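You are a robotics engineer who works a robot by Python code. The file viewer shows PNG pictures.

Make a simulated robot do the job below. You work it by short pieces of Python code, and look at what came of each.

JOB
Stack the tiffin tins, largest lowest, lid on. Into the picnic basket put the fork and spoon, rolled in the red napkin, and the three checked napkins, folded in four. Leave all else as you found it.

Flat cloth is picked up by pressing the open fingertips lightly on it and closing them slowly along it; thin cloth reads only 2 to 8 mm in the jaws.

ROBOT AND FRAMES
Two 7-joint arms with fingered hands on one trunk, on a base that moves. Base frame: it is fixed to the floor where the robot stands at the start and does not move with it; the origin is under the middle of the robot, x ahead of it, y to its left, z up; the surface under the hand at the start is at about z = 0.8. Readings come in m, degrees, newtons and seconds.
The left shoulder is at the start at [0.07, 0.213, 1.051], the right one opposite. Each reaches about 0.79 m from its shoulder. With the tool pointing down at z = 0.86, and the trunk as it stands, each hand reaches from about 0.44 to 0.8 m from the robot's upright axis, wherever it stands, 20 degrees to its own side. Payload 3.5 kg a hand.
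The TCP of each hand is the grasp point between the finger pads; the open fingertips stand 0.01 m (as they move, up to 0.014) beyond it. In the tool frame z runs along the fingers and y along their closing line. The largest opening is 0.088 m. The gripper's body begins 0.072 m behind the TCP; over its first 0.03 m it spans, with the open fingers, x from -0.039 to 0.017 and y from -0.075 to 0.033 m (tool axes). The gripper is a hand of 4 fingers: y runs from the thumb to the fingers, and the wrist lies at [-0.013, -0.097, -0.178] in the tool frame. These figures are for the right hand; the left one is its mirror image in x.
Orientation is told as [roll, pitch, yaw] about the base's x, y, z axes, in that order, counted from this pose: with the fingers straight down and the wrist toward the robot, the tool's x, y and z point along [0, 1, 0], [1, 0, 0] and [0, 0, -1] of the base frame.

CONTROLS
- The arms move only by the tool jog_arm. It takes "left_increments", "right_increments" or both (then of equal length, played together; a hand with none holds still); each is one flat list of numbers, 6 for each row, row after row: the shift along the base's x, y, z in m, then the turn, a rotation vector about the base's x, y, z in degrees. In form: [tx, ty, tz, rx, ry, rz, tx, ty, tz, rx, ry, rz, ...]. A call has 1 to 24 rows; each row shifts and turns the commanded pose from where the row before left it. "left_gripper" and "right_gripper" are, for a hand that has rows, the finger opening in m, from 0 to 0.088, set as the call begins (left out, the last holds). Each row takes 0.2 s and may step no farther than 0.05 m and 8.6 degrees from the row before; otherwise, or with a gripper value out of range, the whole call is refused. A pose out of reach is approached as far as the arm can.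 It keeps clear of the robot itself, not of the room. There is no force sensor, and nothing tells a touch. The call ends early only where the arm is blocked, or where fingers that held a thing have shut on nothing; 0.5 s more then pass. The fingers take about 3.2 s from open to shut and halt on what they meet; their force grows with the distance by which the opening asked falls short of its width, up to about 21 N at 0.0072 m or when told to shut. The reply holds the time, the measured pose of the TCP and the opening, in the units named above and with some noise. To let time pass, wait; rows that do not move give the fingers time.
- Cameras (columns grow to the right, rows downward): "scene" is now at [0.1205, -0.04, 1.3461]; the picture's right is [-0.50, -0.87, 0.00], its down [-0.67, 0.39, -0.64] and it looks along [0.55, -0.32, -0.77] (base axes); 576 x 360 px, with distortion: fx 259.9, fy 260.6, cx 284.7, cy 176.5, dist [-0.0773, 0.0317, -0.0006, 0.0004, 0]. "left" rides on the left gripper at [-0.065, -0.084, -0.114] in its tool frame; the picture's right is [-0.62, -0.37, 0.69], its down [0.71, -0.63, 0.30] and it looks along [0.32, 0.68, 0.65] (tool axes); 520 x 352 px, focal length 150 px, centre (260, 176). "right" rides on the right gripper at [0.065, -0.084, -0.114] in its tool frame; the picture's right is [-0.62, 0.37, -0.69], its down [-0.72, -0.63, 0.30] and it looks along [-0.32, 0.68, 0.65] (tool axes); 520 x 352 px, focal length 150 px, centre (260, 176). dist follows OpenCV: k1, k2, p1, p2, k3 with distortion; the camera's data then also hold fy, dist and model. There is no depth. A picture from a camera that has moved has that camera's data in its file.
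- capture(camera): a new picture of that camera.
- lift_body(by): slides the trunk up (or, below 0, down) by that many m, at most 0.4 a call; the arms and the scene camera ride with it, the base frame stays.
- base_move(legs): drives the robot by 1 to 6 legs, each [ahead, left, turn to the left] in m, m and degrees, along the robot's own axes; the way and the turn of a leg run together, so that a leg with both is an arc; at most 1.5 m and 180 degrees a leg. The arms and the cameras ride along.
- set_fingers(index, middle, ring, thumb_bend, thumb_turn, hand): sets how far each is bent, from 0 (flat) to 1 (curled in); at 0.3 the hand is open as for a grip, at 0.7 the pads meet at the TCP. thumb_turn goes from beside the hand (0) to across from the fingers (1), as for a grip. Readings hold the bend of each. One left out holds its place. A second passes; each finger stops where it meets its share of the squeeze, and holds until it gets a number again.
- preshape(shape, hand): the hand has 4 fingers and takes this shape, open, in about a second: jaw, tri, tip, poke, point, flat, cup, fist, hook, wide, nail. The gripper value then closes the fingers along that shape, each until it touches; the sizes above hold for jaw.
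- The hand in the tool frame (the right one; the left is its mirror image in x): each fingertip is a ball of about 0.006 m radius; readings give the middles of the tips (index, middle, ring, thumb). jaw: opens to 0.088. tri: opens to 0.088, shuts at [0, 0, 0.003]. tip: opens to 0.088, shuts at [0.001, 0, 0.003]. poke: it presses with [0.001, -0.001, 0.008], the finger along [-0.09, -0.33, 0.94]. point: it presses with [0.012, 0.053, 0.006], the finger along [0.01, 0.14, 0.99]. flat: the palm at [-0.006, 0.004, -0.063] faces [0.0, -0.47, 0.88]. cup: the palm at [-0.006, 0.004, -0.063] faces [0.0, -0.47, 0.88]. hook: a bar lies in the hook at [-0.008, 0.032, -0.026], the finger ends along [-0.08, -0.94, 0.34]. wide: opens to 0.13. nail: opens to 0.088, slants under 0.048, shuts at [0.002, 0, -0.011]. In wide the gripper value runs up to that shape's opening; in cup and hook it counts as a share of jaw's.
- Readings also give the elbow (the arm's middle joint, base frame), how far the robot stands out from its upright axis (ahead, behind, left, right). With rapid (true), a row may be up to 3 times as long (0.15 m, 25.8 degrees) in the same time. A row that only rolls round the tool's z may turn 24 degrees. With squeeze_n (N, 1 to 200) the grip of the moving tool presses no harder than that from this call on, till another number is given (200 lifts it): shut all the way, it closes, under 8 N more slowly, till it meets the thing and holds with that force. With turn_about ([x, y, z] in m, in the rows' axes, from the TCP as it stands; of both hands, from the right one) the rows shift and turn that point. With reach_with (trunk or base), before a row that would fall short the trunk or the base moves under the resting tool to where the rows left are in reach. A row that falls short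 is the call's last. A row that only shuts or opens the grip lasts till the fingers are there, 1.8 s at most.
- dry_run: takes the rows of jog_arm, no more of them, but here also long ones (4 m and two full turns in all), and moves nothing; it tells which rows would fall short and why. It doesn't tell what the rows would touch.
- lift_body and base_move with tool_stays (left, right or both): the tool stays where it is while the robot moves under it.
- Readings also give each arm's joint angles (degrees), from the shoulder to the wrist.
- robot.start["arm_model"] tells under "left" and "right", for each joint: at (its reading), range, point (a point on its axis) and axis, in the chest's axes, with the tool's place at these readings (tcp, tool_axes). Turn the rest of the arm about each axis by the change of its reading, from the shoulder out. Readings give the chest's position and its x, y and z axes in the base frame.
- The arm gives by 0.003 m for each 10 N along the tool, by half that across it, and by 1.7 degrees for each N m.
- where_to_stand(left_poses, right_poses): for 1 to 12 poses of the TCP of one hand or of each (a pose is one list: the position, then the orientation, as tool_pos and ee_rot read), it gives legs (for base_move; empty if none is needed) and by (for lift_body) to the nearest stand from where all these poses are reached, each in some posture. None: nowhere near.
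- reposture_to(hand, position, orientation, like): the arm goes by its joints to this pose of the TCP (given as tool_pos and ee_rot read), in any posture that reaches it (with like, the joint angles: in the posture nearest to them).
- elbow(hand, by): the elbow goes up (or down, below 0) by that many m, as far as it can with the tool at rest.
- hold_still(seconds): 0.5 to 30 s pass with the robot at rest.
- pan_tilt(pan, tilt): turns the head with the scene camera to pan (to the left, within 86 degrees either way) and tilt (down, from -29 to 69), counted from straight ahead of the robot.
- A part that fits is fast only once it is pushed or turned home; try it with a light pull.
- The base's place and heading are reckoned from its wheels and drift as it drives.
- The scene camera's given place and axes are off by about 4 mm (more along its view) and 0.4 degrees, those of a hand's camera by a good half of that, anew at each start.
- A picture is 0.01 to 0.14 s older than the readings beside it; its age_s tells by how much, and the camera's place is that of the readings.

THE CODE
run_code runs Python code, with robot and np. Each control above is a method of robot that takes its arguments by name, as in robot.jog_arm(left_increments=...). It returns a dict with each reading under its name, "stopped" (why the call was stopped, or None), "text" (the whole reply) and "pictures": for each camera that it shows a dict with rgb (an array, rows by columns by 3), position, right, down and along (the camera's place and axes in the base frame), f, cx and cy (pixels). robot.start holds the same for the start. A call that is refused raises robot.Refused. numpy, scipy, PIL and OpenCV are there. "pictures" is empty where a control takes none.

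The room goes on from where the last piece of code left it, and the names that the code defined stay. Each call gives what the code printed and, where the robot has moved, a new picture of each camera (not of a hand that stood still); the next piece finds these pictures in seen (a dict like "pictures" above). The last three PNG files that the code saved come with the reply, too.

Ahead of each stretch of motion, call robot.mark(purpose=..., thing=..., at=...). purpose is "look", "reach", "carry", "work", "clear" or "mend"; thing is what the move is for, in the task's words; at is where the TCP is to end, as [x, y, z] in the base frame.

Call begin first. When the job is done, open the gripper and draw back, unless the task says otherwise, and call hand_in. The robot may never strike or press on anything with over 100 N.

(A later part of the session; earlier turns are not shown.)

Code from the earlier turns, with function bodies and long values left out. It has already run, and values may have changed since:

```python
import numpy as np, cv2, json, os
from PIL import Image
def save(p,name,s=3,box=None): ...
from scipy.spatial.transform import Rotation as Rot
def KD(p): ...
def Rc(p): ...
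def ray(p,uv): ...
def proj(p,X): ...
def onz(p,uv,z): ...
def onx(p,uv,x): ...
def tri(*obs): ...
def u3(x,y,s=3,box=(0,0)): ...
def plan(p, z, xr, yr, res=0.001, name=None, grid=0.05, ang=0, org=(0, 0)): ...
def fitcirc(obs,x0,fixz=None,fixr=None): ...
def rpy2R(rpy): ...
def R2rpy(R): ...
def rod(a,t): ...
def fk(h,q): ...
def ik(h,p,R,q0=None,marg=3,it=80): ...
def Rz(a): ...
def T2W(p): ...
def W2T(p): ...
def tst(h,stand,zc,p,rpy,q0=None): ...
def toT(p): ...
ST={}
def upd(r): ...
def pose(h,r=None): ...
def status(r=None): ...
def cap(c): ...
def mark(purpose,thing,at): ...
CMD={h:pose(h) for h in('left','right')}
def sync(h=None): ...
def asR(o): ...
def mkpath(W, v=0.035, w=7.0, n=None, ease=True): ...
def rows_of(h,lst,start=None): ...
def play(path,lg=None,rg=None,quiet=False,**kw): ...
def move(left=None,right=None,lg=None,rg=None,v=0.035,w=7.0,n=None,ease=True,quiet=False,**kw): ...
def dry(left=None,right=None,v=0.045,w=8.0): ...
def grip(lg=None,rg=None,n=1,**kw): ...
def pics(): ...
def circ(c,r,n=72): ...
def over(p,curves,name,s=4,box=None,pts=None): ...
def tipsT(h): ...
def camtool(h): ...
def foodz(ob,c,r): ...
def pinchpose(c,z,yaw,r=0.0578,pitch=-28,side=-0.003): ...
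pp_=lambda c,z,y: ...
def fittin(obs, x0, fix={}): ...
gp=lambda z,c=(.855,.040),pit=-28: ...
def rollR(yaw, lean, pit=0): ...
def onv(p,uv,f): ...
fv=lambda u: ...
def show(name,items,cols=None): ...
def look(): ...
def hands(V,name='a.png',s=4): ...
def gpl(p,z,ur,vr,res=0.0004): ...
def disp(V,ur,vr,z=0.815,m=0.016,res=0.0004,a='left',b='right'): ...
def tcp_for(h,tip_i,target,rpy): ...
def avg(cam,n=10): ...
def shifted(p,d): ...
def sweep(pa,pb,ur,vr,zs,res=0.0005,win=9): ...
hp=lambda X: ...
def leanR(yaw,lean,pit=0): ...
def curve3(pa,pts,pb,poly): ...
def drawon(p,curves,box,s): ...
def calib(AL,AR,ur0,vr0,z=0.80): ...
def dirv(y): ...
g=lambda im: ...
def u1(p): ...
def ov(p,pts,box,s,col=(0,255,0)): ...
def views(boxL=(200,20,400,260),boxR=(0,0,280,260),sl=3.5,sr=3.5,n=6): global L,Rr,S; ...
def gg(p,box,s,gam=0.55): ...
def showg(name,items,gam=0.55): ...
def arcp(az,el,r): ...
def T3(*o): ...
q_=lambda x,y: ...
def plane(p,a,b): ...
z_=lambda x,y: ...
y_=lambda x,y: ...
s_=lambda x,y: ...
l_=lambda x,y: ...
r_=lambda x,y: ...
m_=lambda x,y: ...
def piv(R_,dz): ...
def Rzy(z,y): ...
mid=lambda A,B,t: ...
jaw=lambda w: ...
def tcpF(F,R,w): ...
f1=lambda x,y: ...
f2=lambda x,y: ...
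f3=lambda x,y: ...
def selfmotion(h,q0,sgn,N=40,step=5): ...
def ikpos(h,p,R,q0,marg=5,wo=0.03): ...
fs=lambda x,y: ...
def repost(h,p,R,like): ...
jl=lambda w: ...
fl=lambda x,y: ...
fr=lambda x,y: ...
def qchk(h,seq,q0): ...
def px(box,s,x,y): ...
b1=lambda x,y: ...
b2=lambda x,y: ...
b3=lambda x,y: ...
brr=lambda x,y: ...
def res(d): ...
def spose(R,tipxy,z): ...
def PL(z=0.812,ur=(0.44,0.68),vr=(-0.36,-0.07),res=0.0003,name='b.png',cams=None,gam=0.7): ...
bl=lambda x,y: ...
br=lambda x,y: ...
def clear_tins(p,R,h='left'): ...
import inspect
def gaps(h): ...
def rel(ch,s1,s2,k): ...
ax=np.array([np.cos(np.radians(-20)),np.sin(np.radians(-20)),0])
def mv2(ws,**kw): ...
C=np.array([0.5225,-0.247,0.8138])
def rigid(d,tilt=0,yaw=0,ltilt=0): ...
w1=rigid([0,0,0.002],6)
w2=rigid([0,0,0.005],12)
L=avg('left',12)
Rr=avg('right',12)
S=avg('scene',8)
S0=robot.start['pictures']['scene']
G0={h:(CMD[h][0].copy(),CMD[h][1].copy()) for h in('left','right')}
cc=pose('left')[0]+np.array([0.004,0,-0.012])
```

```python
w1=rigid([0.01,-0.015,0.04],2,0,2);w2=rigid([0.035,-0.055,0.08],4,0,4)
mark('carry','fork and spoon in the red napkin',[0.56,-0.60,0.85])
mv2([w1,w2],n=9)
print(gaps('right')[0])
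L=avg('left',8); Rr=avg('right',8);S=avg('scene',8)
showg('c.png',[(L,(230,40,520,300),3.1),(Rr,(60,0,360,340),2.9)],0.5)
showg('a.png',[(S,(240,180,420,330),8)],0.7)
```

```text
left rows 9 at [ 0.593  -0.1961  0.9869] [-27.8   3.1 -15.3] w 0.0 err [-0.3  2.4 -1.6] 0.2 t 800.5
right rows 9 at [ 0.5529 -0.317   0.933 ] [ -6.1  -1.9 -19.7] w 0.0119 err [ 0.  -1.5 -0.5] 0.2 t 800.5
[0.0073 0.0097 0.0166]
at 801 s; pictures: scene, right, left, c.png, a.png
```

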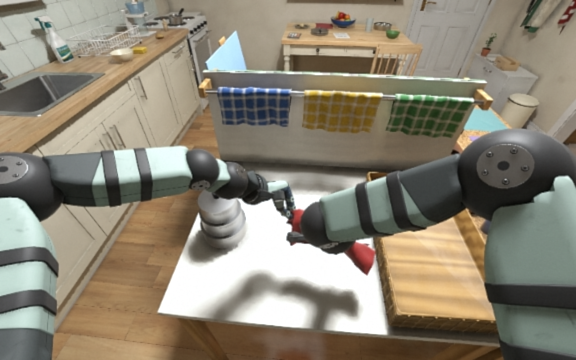

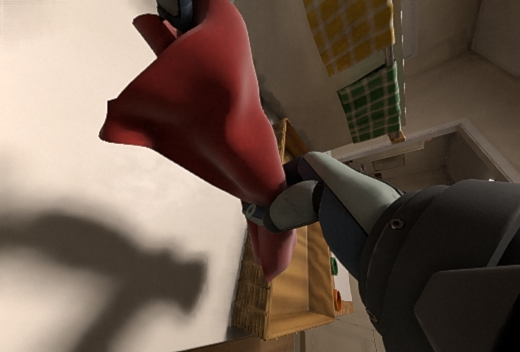

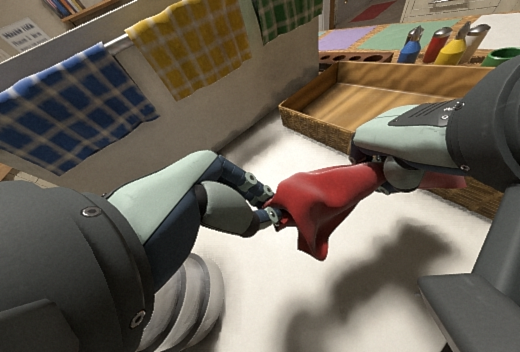

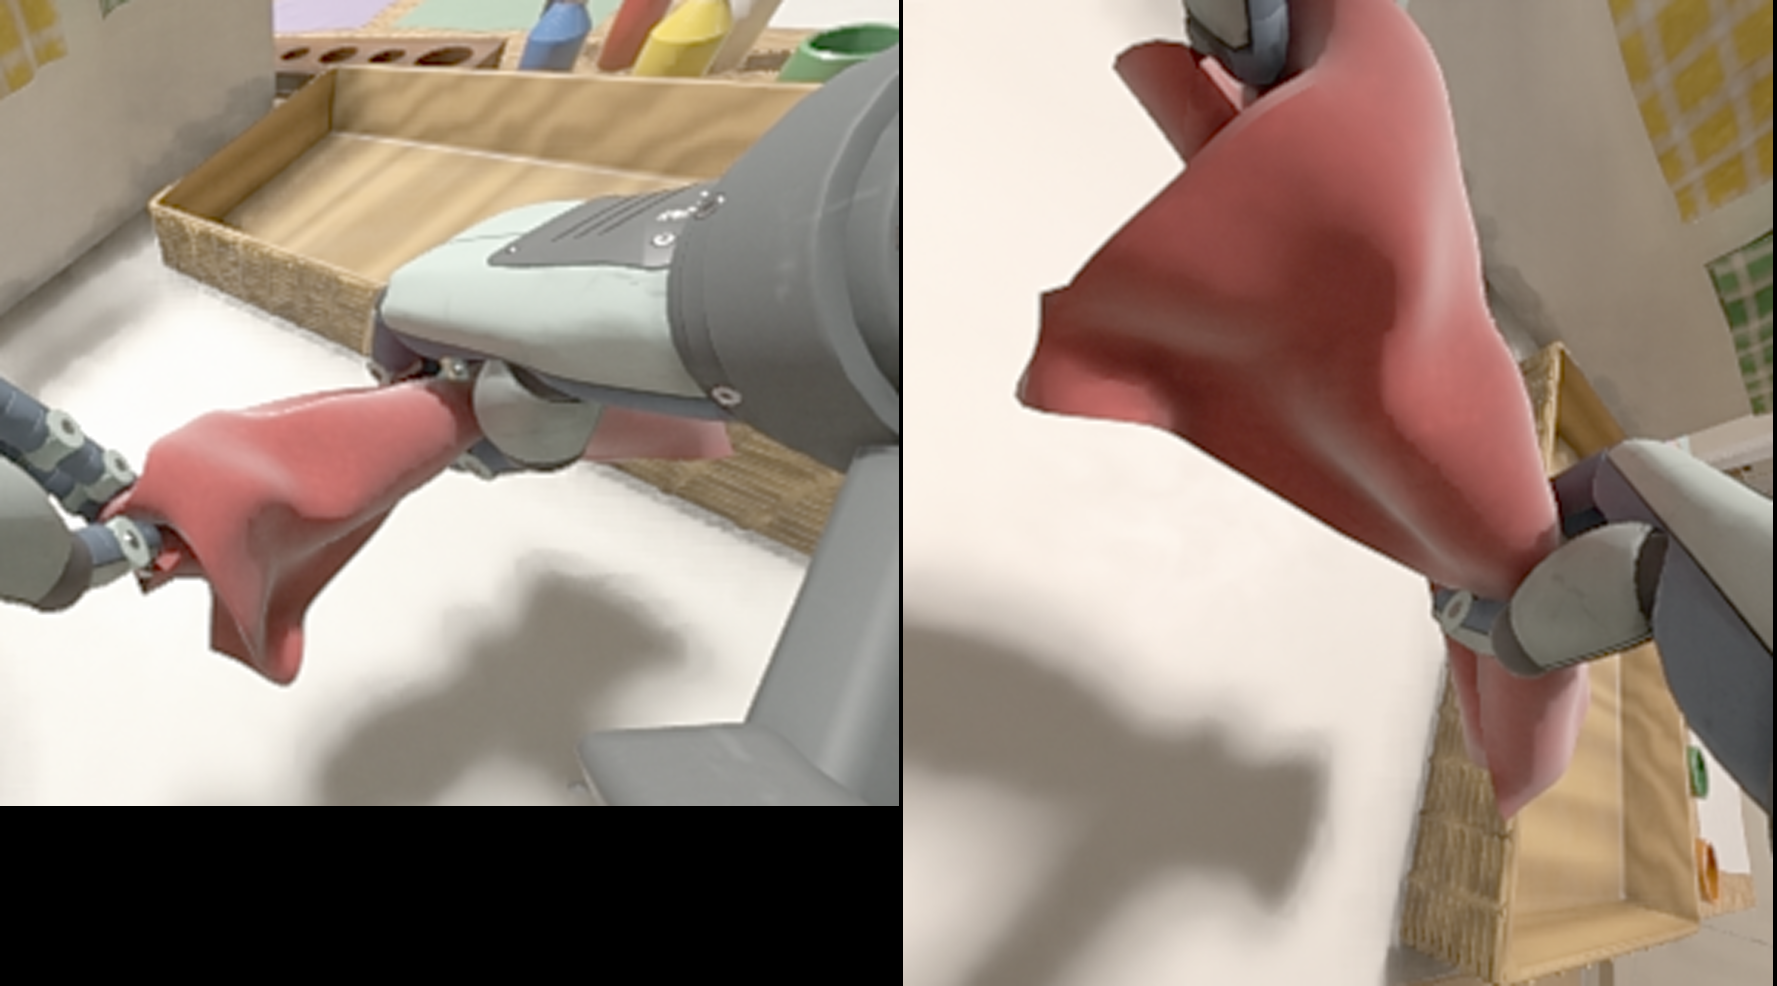

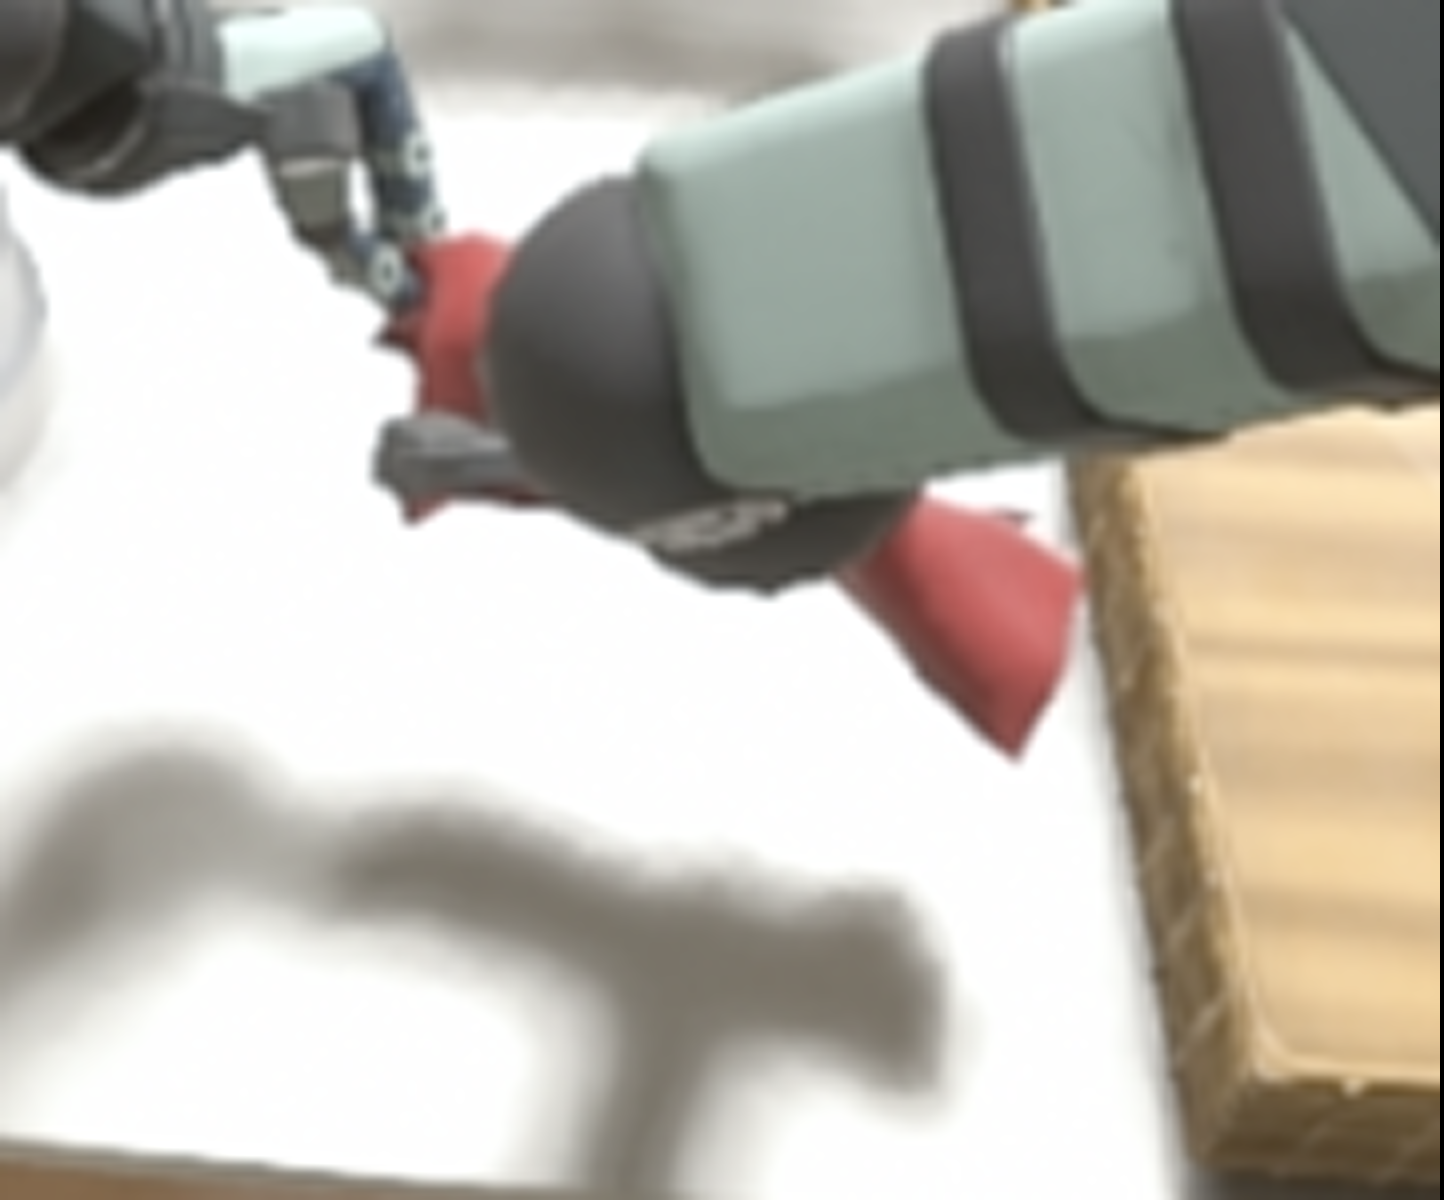

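```python
print(onz(S,(397.5,313.8),0.872),tri((S,(367,275)),(Rr,(268,282))))
r=robot.base_move(legs=[[0.0,-0.29,0]]);upd(r);sync();status()
print(gaps('right')[0])
L=avg('left',8); Rr=avg('right',8);S=avg('scene',8)
showg('c.png',[(L,None,1.8),(Rr,None,1.8)],0.6)
showg('a.png',[(S,None,2.8)],0.8)
```

```text
[ 0.4227 -0.4482  0.872 ] (array([ 0.4872, -0.3787,  0.918 ]), [0.0001, 0.0001])
t 811.5 stopped None base [ 0.053  -0.5141] -0.2 zc 1.1691
  left [ 0.5936 -0.4825  0.9868] [-27.8   3.1 -15.3] w 0.0 jaw q [114.7, 32.2, 59.2, 101.8, 29.3, -0.4, -21.8] elb [ 0.37 -0.16  1.27]
  right [ 0.5531 -0.6041  0.9331] [ -6.3  -1.9 -19.7] w 0.0119 jaw q [123.6, 0.0, 48.1, 108.5, 66.9, 10.1, 29.8] elb [ 0.38 -0.7   1.32]
[0.0073 0.0097 0.0166]
at 812 s; pictures: scene, right, left, c.png, a.png
```

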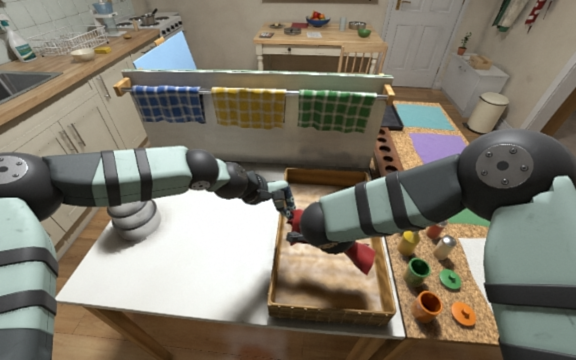

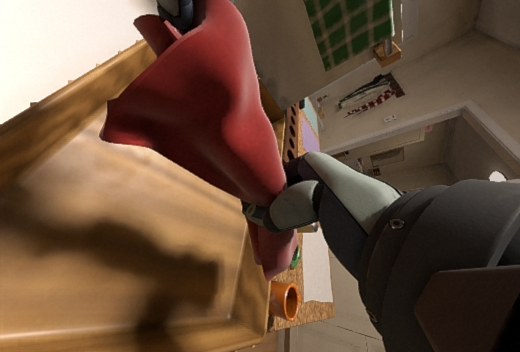

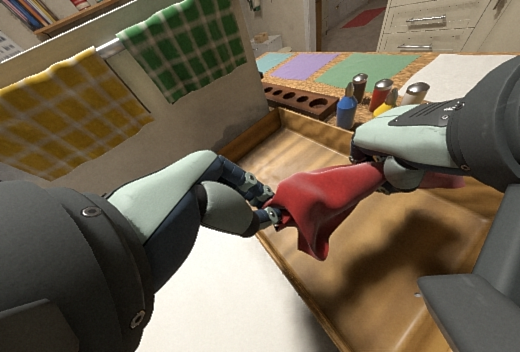

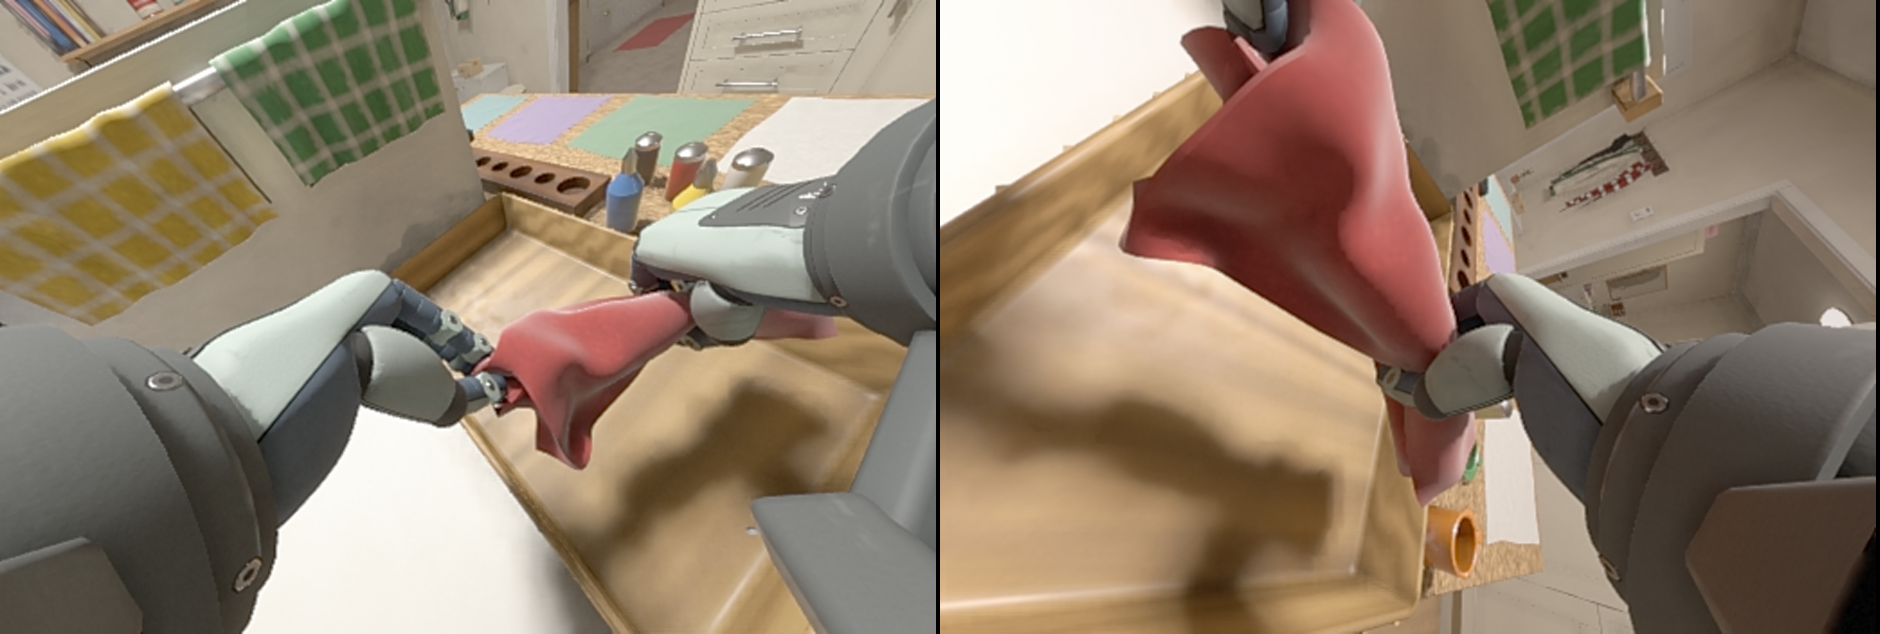

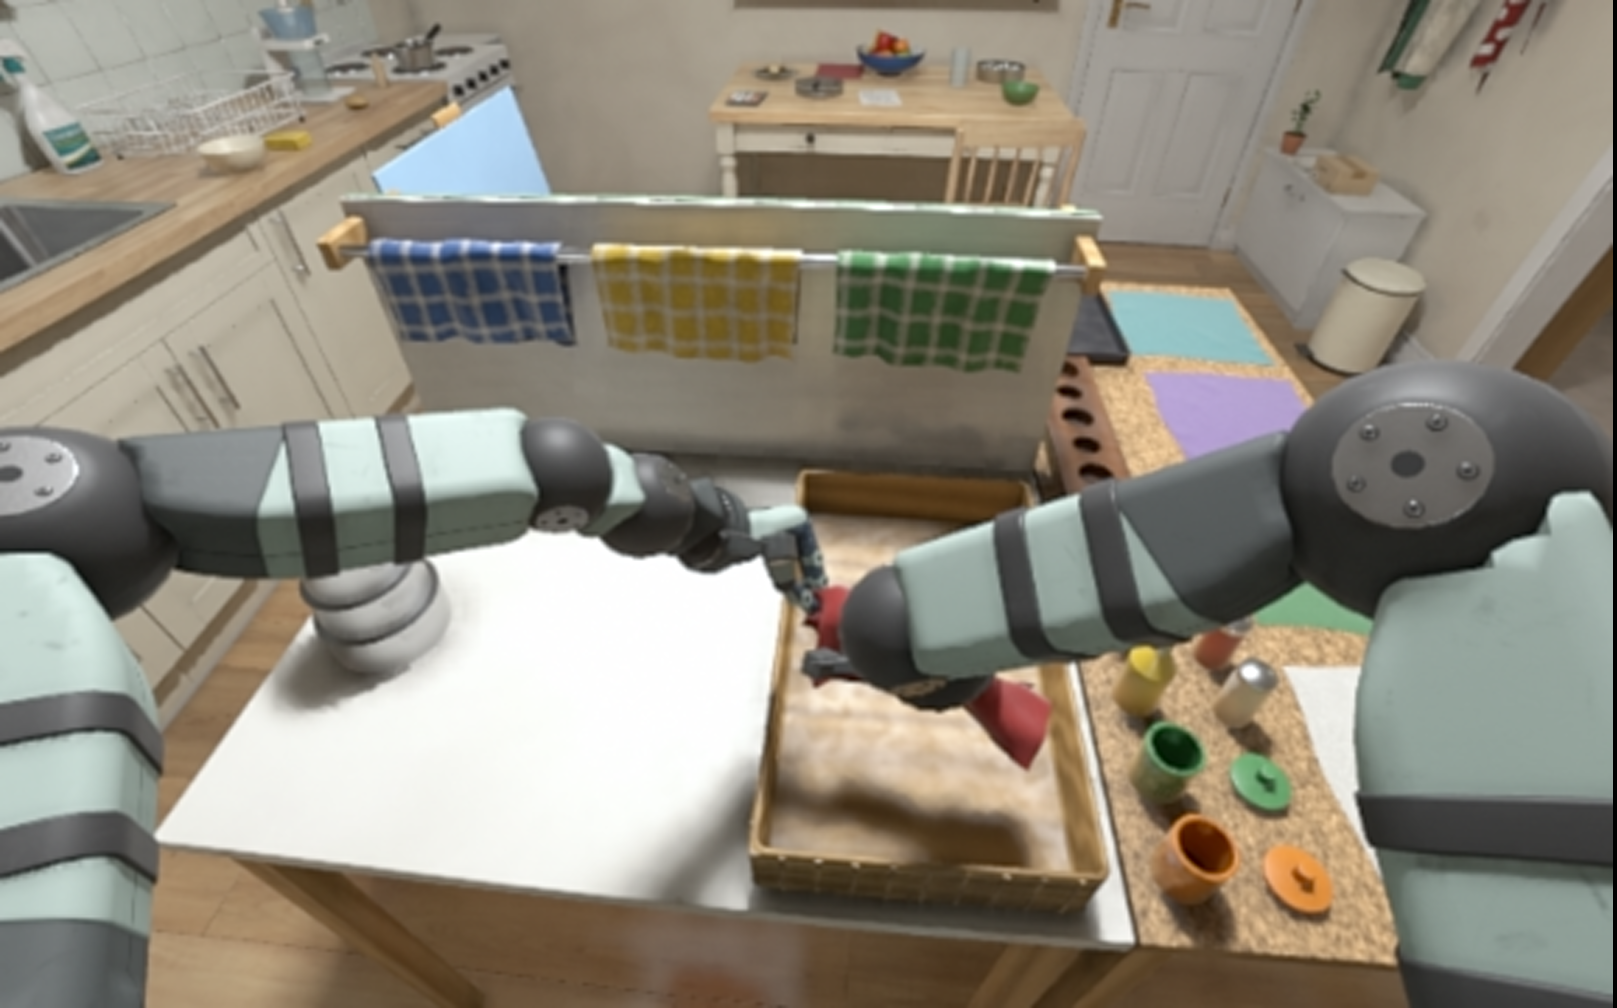

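```python
BASE=np.array([0.053,-0.5141,1.169])
Sp=S
a=plan(u1(S),0.872,(0.38,0.94),(-0.80,-0.40),0.0007,grid=0.02)
b=plan(u1(S),0.806,(0.38,0.94),(-0.80,-0.40),0.0007,grid=0.02)
c=plan(u1(Rr),0.806,(0.38,0.94),(-0.80,-0.40),0.0007,grid=0.02)
Image.fromarray(np.hstack([a,b,c])).save('a.png')
a=plan(u1(L),0.872,(0.38,0.94),(-0.80,-0.40),0.0007,grid=0.02)
b=plan(u1(L),0.806,(0.38,0.94),(-0.80,-0.40),0.0007,grid=0.02)
c=plan(u1(Rr),0.872,(0.38,0.94),(-0.80,-0.40),0.0007,grid=0.02)
Image.fromarray(np.hstack([a,b,c])).save('c.png')
# floor corner near right by stereo
print(tri((shifted(L,[0.0082,-0.0009,0]),(878/1.8,400/1.8)),(Rr,((1352-940)/1.8,569/1.8))))
```

```text
(array([ 0.4422, -0.6793,  0.8549]), [0.0018, 0.0018])
at 812 s; pictures: a.png, c.png
```

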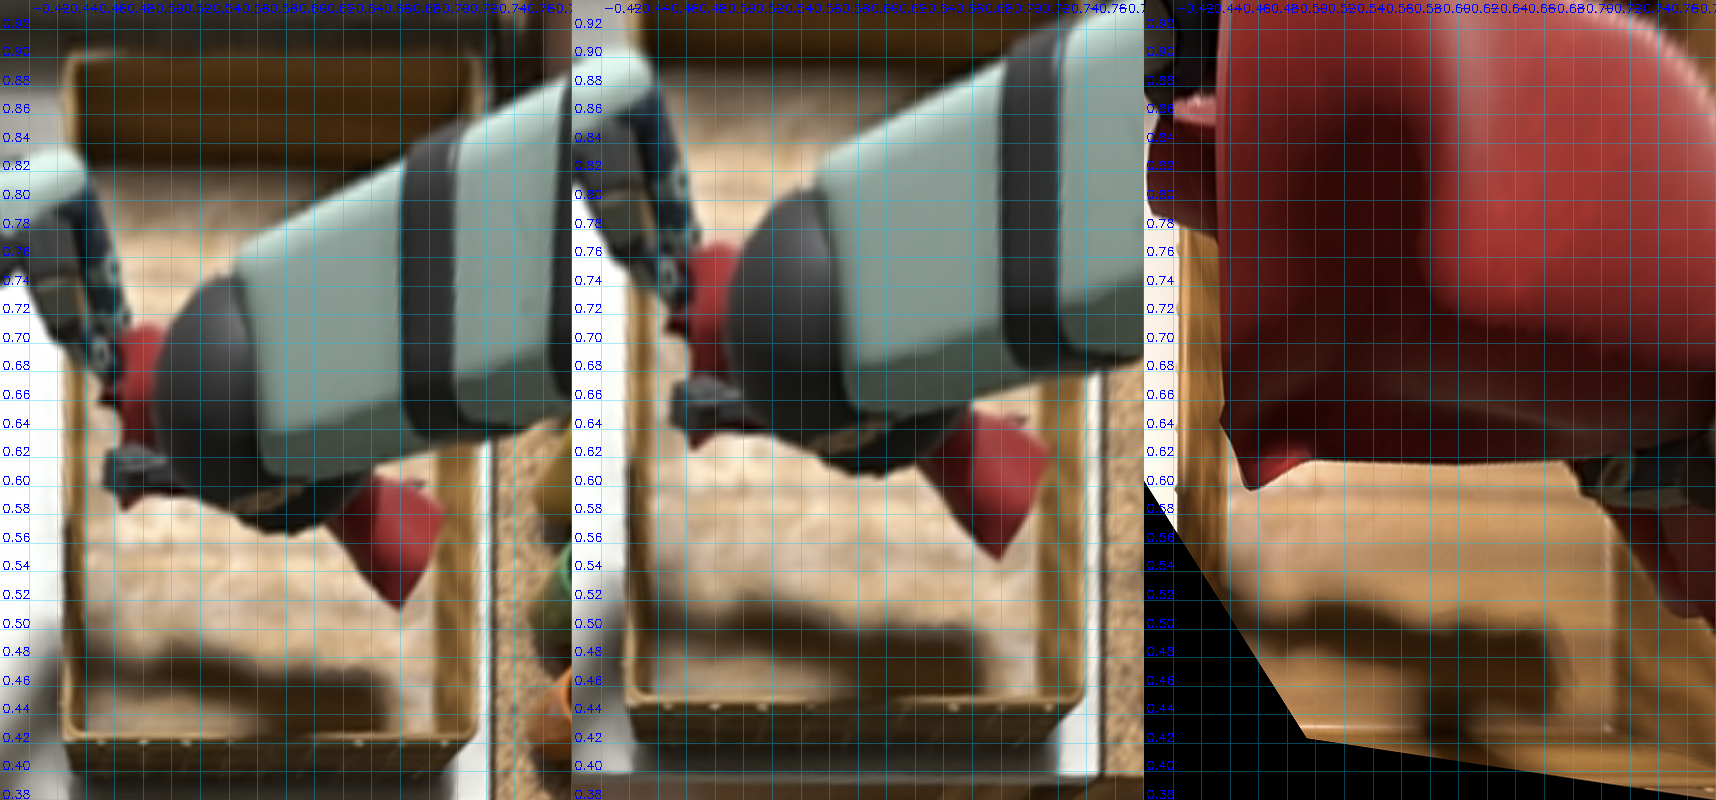

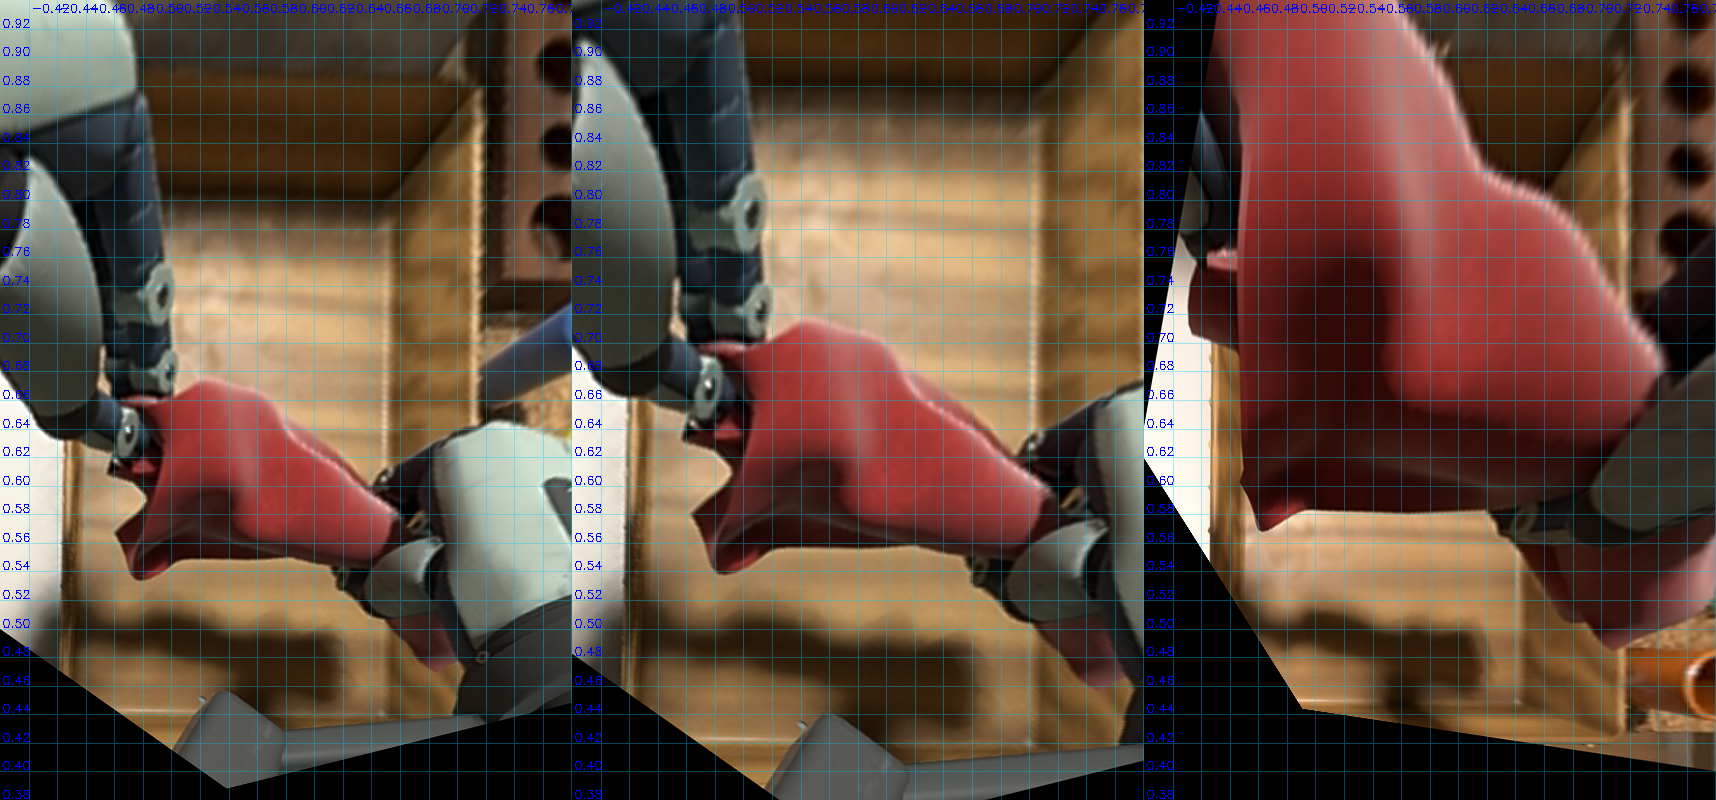

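```python
G0={h:(CMD[h][0].copy(),CMD[h][1].copy()) for h in('left','right')}
def rig2(pr,tilt=0,yaw=0,ltilt=0,lyaw=None):
    Rz=Rot.from_euler('z',yaw,degrees=True).as_matrix();Rzl=Rot.from_euler('z',yaw if lyaw is None else lyaw,degrees=True).as_matrix()
    Rg=Rz@Rot.from_rotvec(-ax*np.radians(tilt)).as_matrix();Rg2=Rzl@Rot.from_rotvec(-ax*np.radians(ltilt)).as_matrix()
    pr=np.array(pr,float)
    return {'left':(pr+Rg@(G0['left'][0]-G0['right'][0])+np.array([0,-0.002,0.001]),Rg2@G0['left'][1]),'right':(pr,Rg@G0['right'][1])}
W=[rig2([0.552,-0.626,0.885],-4,-12,-4,-10),rig2([0.551,-0.640,0.842],-8,-17,-8,-14),rig2([0.543,-0.634,0.824],-9,-17,-9,-14)]
for w in W:
    print([ (h,w[h][0].round(3),R2rpy(w[h][1]).round(0)) for h in w],'cams',(w['left'][0]+w['left'][1]@np.array([-0.065,-0.084,-0.114])).round(3),(w['right'][0]+w['right'][1]@np.array([0.065,-0.084,-0.114])).round(3))
qchk('left',[w['left'] for w in W],ST['left_joint angles']);qchk('right',[w['right'] for w in W],ST['right_joint angles'])
print(dry(left=[w['left'] for w in W],right=[w['right'] for w in W])['text'][:200])
```

```text
[('left', array([ 0.615, -0.521,  0.949]), array([-24.,   3., -25.])), ('right', array([ 0.552, -0.626,  0.885]), array([ -2.,  -2., -32.]))] cams [ 0.539 -0.5    1.083] [ 0.514 -0.521  0.993]
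[('left', array([ 0.62 , -0.545,  0.914]), array([-20.,   2., -29.])), ('right', array([ 0.551, -0.64 ,  0.842]), array([  2.,  -2., -37.]))] cams [ 0.54  -0.526  1.047] [ 0.518 -0.538  0.955]
[('left', array([ 0.611, -0.54 ,  0.898]), array([-19.,   2., -29.])), ('right', array([ 0.543, -0.634,  0.824]), array([  3.,  -2., -37.]))] cams [ 0.53  -0.523  1.03 ] [ 0.509 -0.534  0.938]
[108.  21.  57.  86.  25.  -8. -33.] 0.0 [ 0.4  -0.22  1.24]
[104.  14.  56.  80.  23.  -7. -37.] 0.0001 [ 0.41 -0.25  1.22]
[103.  15.  55.  83.  23.  -4. -37.] 0.0 [ 0.41 -0.25  1.22]
[115.  -1.  44. 104.  68.  13.  41.] 0.0001 [ 0.4  -0.7   1.28]
[109.  -0.  41. 102.  66.  19.  48.] 0.0001 [ 0.41 -0.71  1.25]
[106.  -1.  40. 102.  66.  21.  51.] 0.0 [ 0.41 -0.7   1.23]
every row is in reach
left fingertips at the last pose, as now bent (base frame): [[0.502, -0.646, 0.898], [0.511, -0.637, 0.892], [0.518, -0.622, 0.891], [0.496, -0.633, 0.897]]
right fingertips at the last pose, as now bent (base frame): [[0.432, -0.724, 0.821], [0.422, -0.734, 0.822], [0.409, -0.74, 0.823], [0.416, -0.713, 0.823]]
every row is in reach
left fingertips at the last pose, as now bent (base frame): [[0.502, -0.646, 0.898], [0.511, -0.637, 0.892], [0.518, -0.622, 0.891], [0.496, -0.633, 0.897]]
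right fingertips at t
at 812 s; pictures: scene
```

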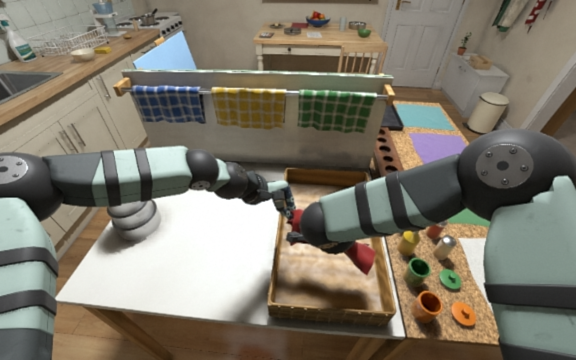

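```python
W=[rig2([0.552,-0.622,0.887],-4,-12,-4,-10),rig2([0.552,-0.635,0.842],-8,-17,-8,-14)]
mark('carry','fork and spoon in the red napkin',[0.541,-0.629,0.818])
mv2(W,n=11)
print(gaps('right')[0])
L=avg('left',8); Rr=avg('right',8);S=avg('scene',8)
showg('c.png',[(L,(200,20,520,320),2.9),(Rr,(60,0,380,350),2.8)],0.5)
showg('a.png',[(S,(250,200,420,330),8)],0.7)
```

```text
left rows 11 at [ 0.6207 -0.5408  0.9142] [-19.8   2.2 -28.7] w 0.0 err [-0.4 -1.3  0.2] 0.3 t 814.5
right rows 11 at [ 0.5514 -0.636   0.8421] [  1.7  -1.9 -37.1] w 0.0119 err [-0.6 -1.   0.1] 0.1 t 814.5
[0.0073 0.0097 0.0166]
at 815 s; pictures: scene, right, left, c.png, a.png
```

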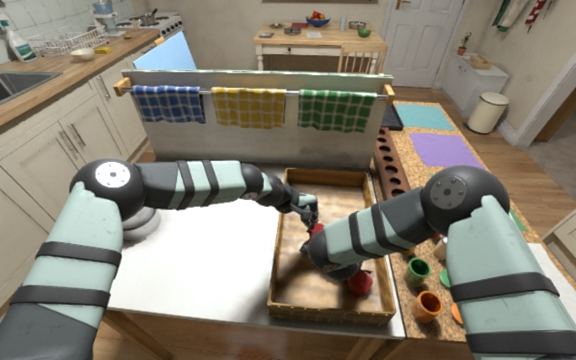

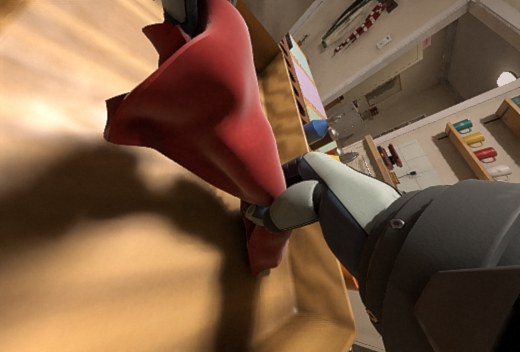

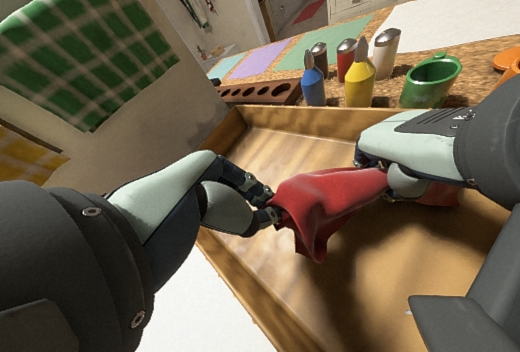

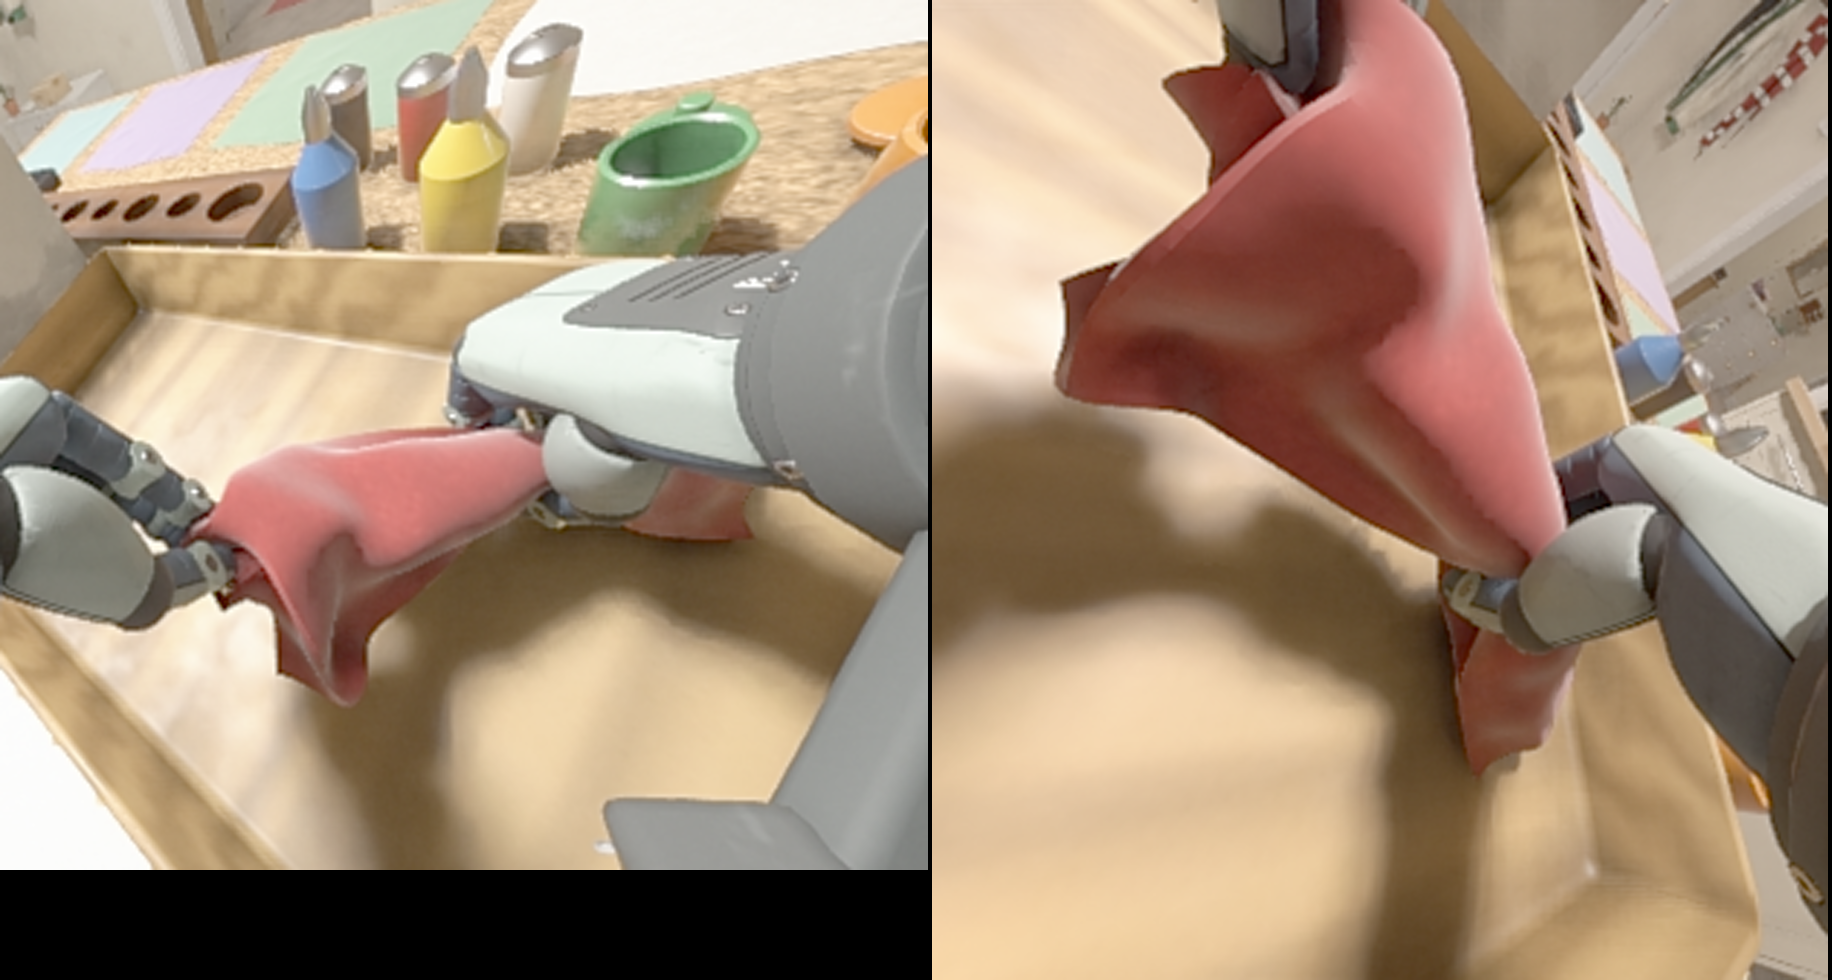

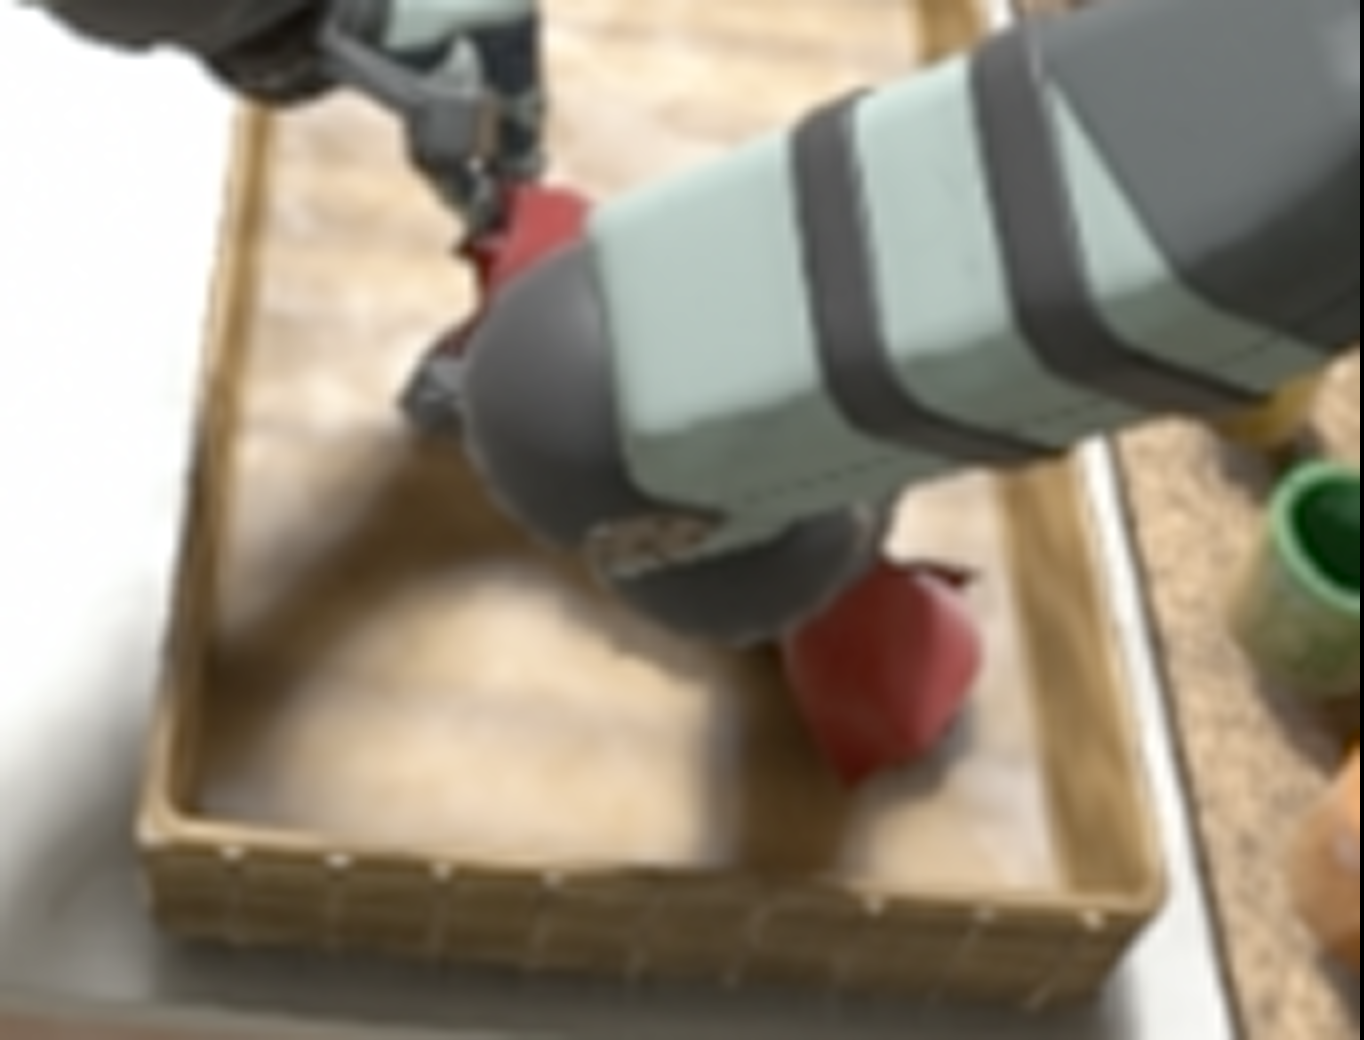

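```python
W=[rig2([0.537,-0.625,0.822],-6,-17,-8,-14)]
mv2(W,n=5)
print(gaps('right')[0],tipsT('right').round(4))
L0=avg('left',6);R_prev=avg('right',6)
mark('clear','fork and spoon in the red napkin',[0.55,-0.66,0.92])
p,R=CMD['right']
move(right=[(p+np.array([0,0,-0.002]),R)],rg=0.05,n=8,ease=False,squeeze_n=10)
L=avg('left',8); Rr=avg('right',8);S=avg('scene',8)
showg('b.png',[(L0,(200,20,520,320),2.9),(R_prev,(60,0,380,350),2.8)],0.5)
showg('c.png',[(L,(200,20,520,320),2.9),(Rr,(60,0,380,350),2.8)],0.5)
showg('a.png',[(S,(250,200,420,330),8)],0.7)
```

```text
left rows 5 at [ 0.6072 -0.529   0.8901] [-19.9   2.2 -28.7] w 0.0 err [-0.3 -1.4  0.3] 0.3 t 815.9
right rows 5 at [ 0.537  -0.6262  0.8225] [  0.1  -2.1 -37.1] w 0.0119 err [-0.  -1.2  0.5] 0.5 t 815.9
[0.0073 0.0097 0.0166] [[ 0.5475 -0.6281  0.8195]
 [ 0.5393 -0.6393  0.8211]
 [ 0.5276 -0.6481  0.8224]
 [ 0.5304 -0.6196  0.8218]]
right rows 8 at [ 0.5372 -0.6258  0.8211] [  0.1  -2.  -37. ] w 0.0508 err [ 0.2 -0.8  1.1] 0.4 t 818.5
at 819 s; pictures: scene, right, left, b.png, c.png, a.png
```

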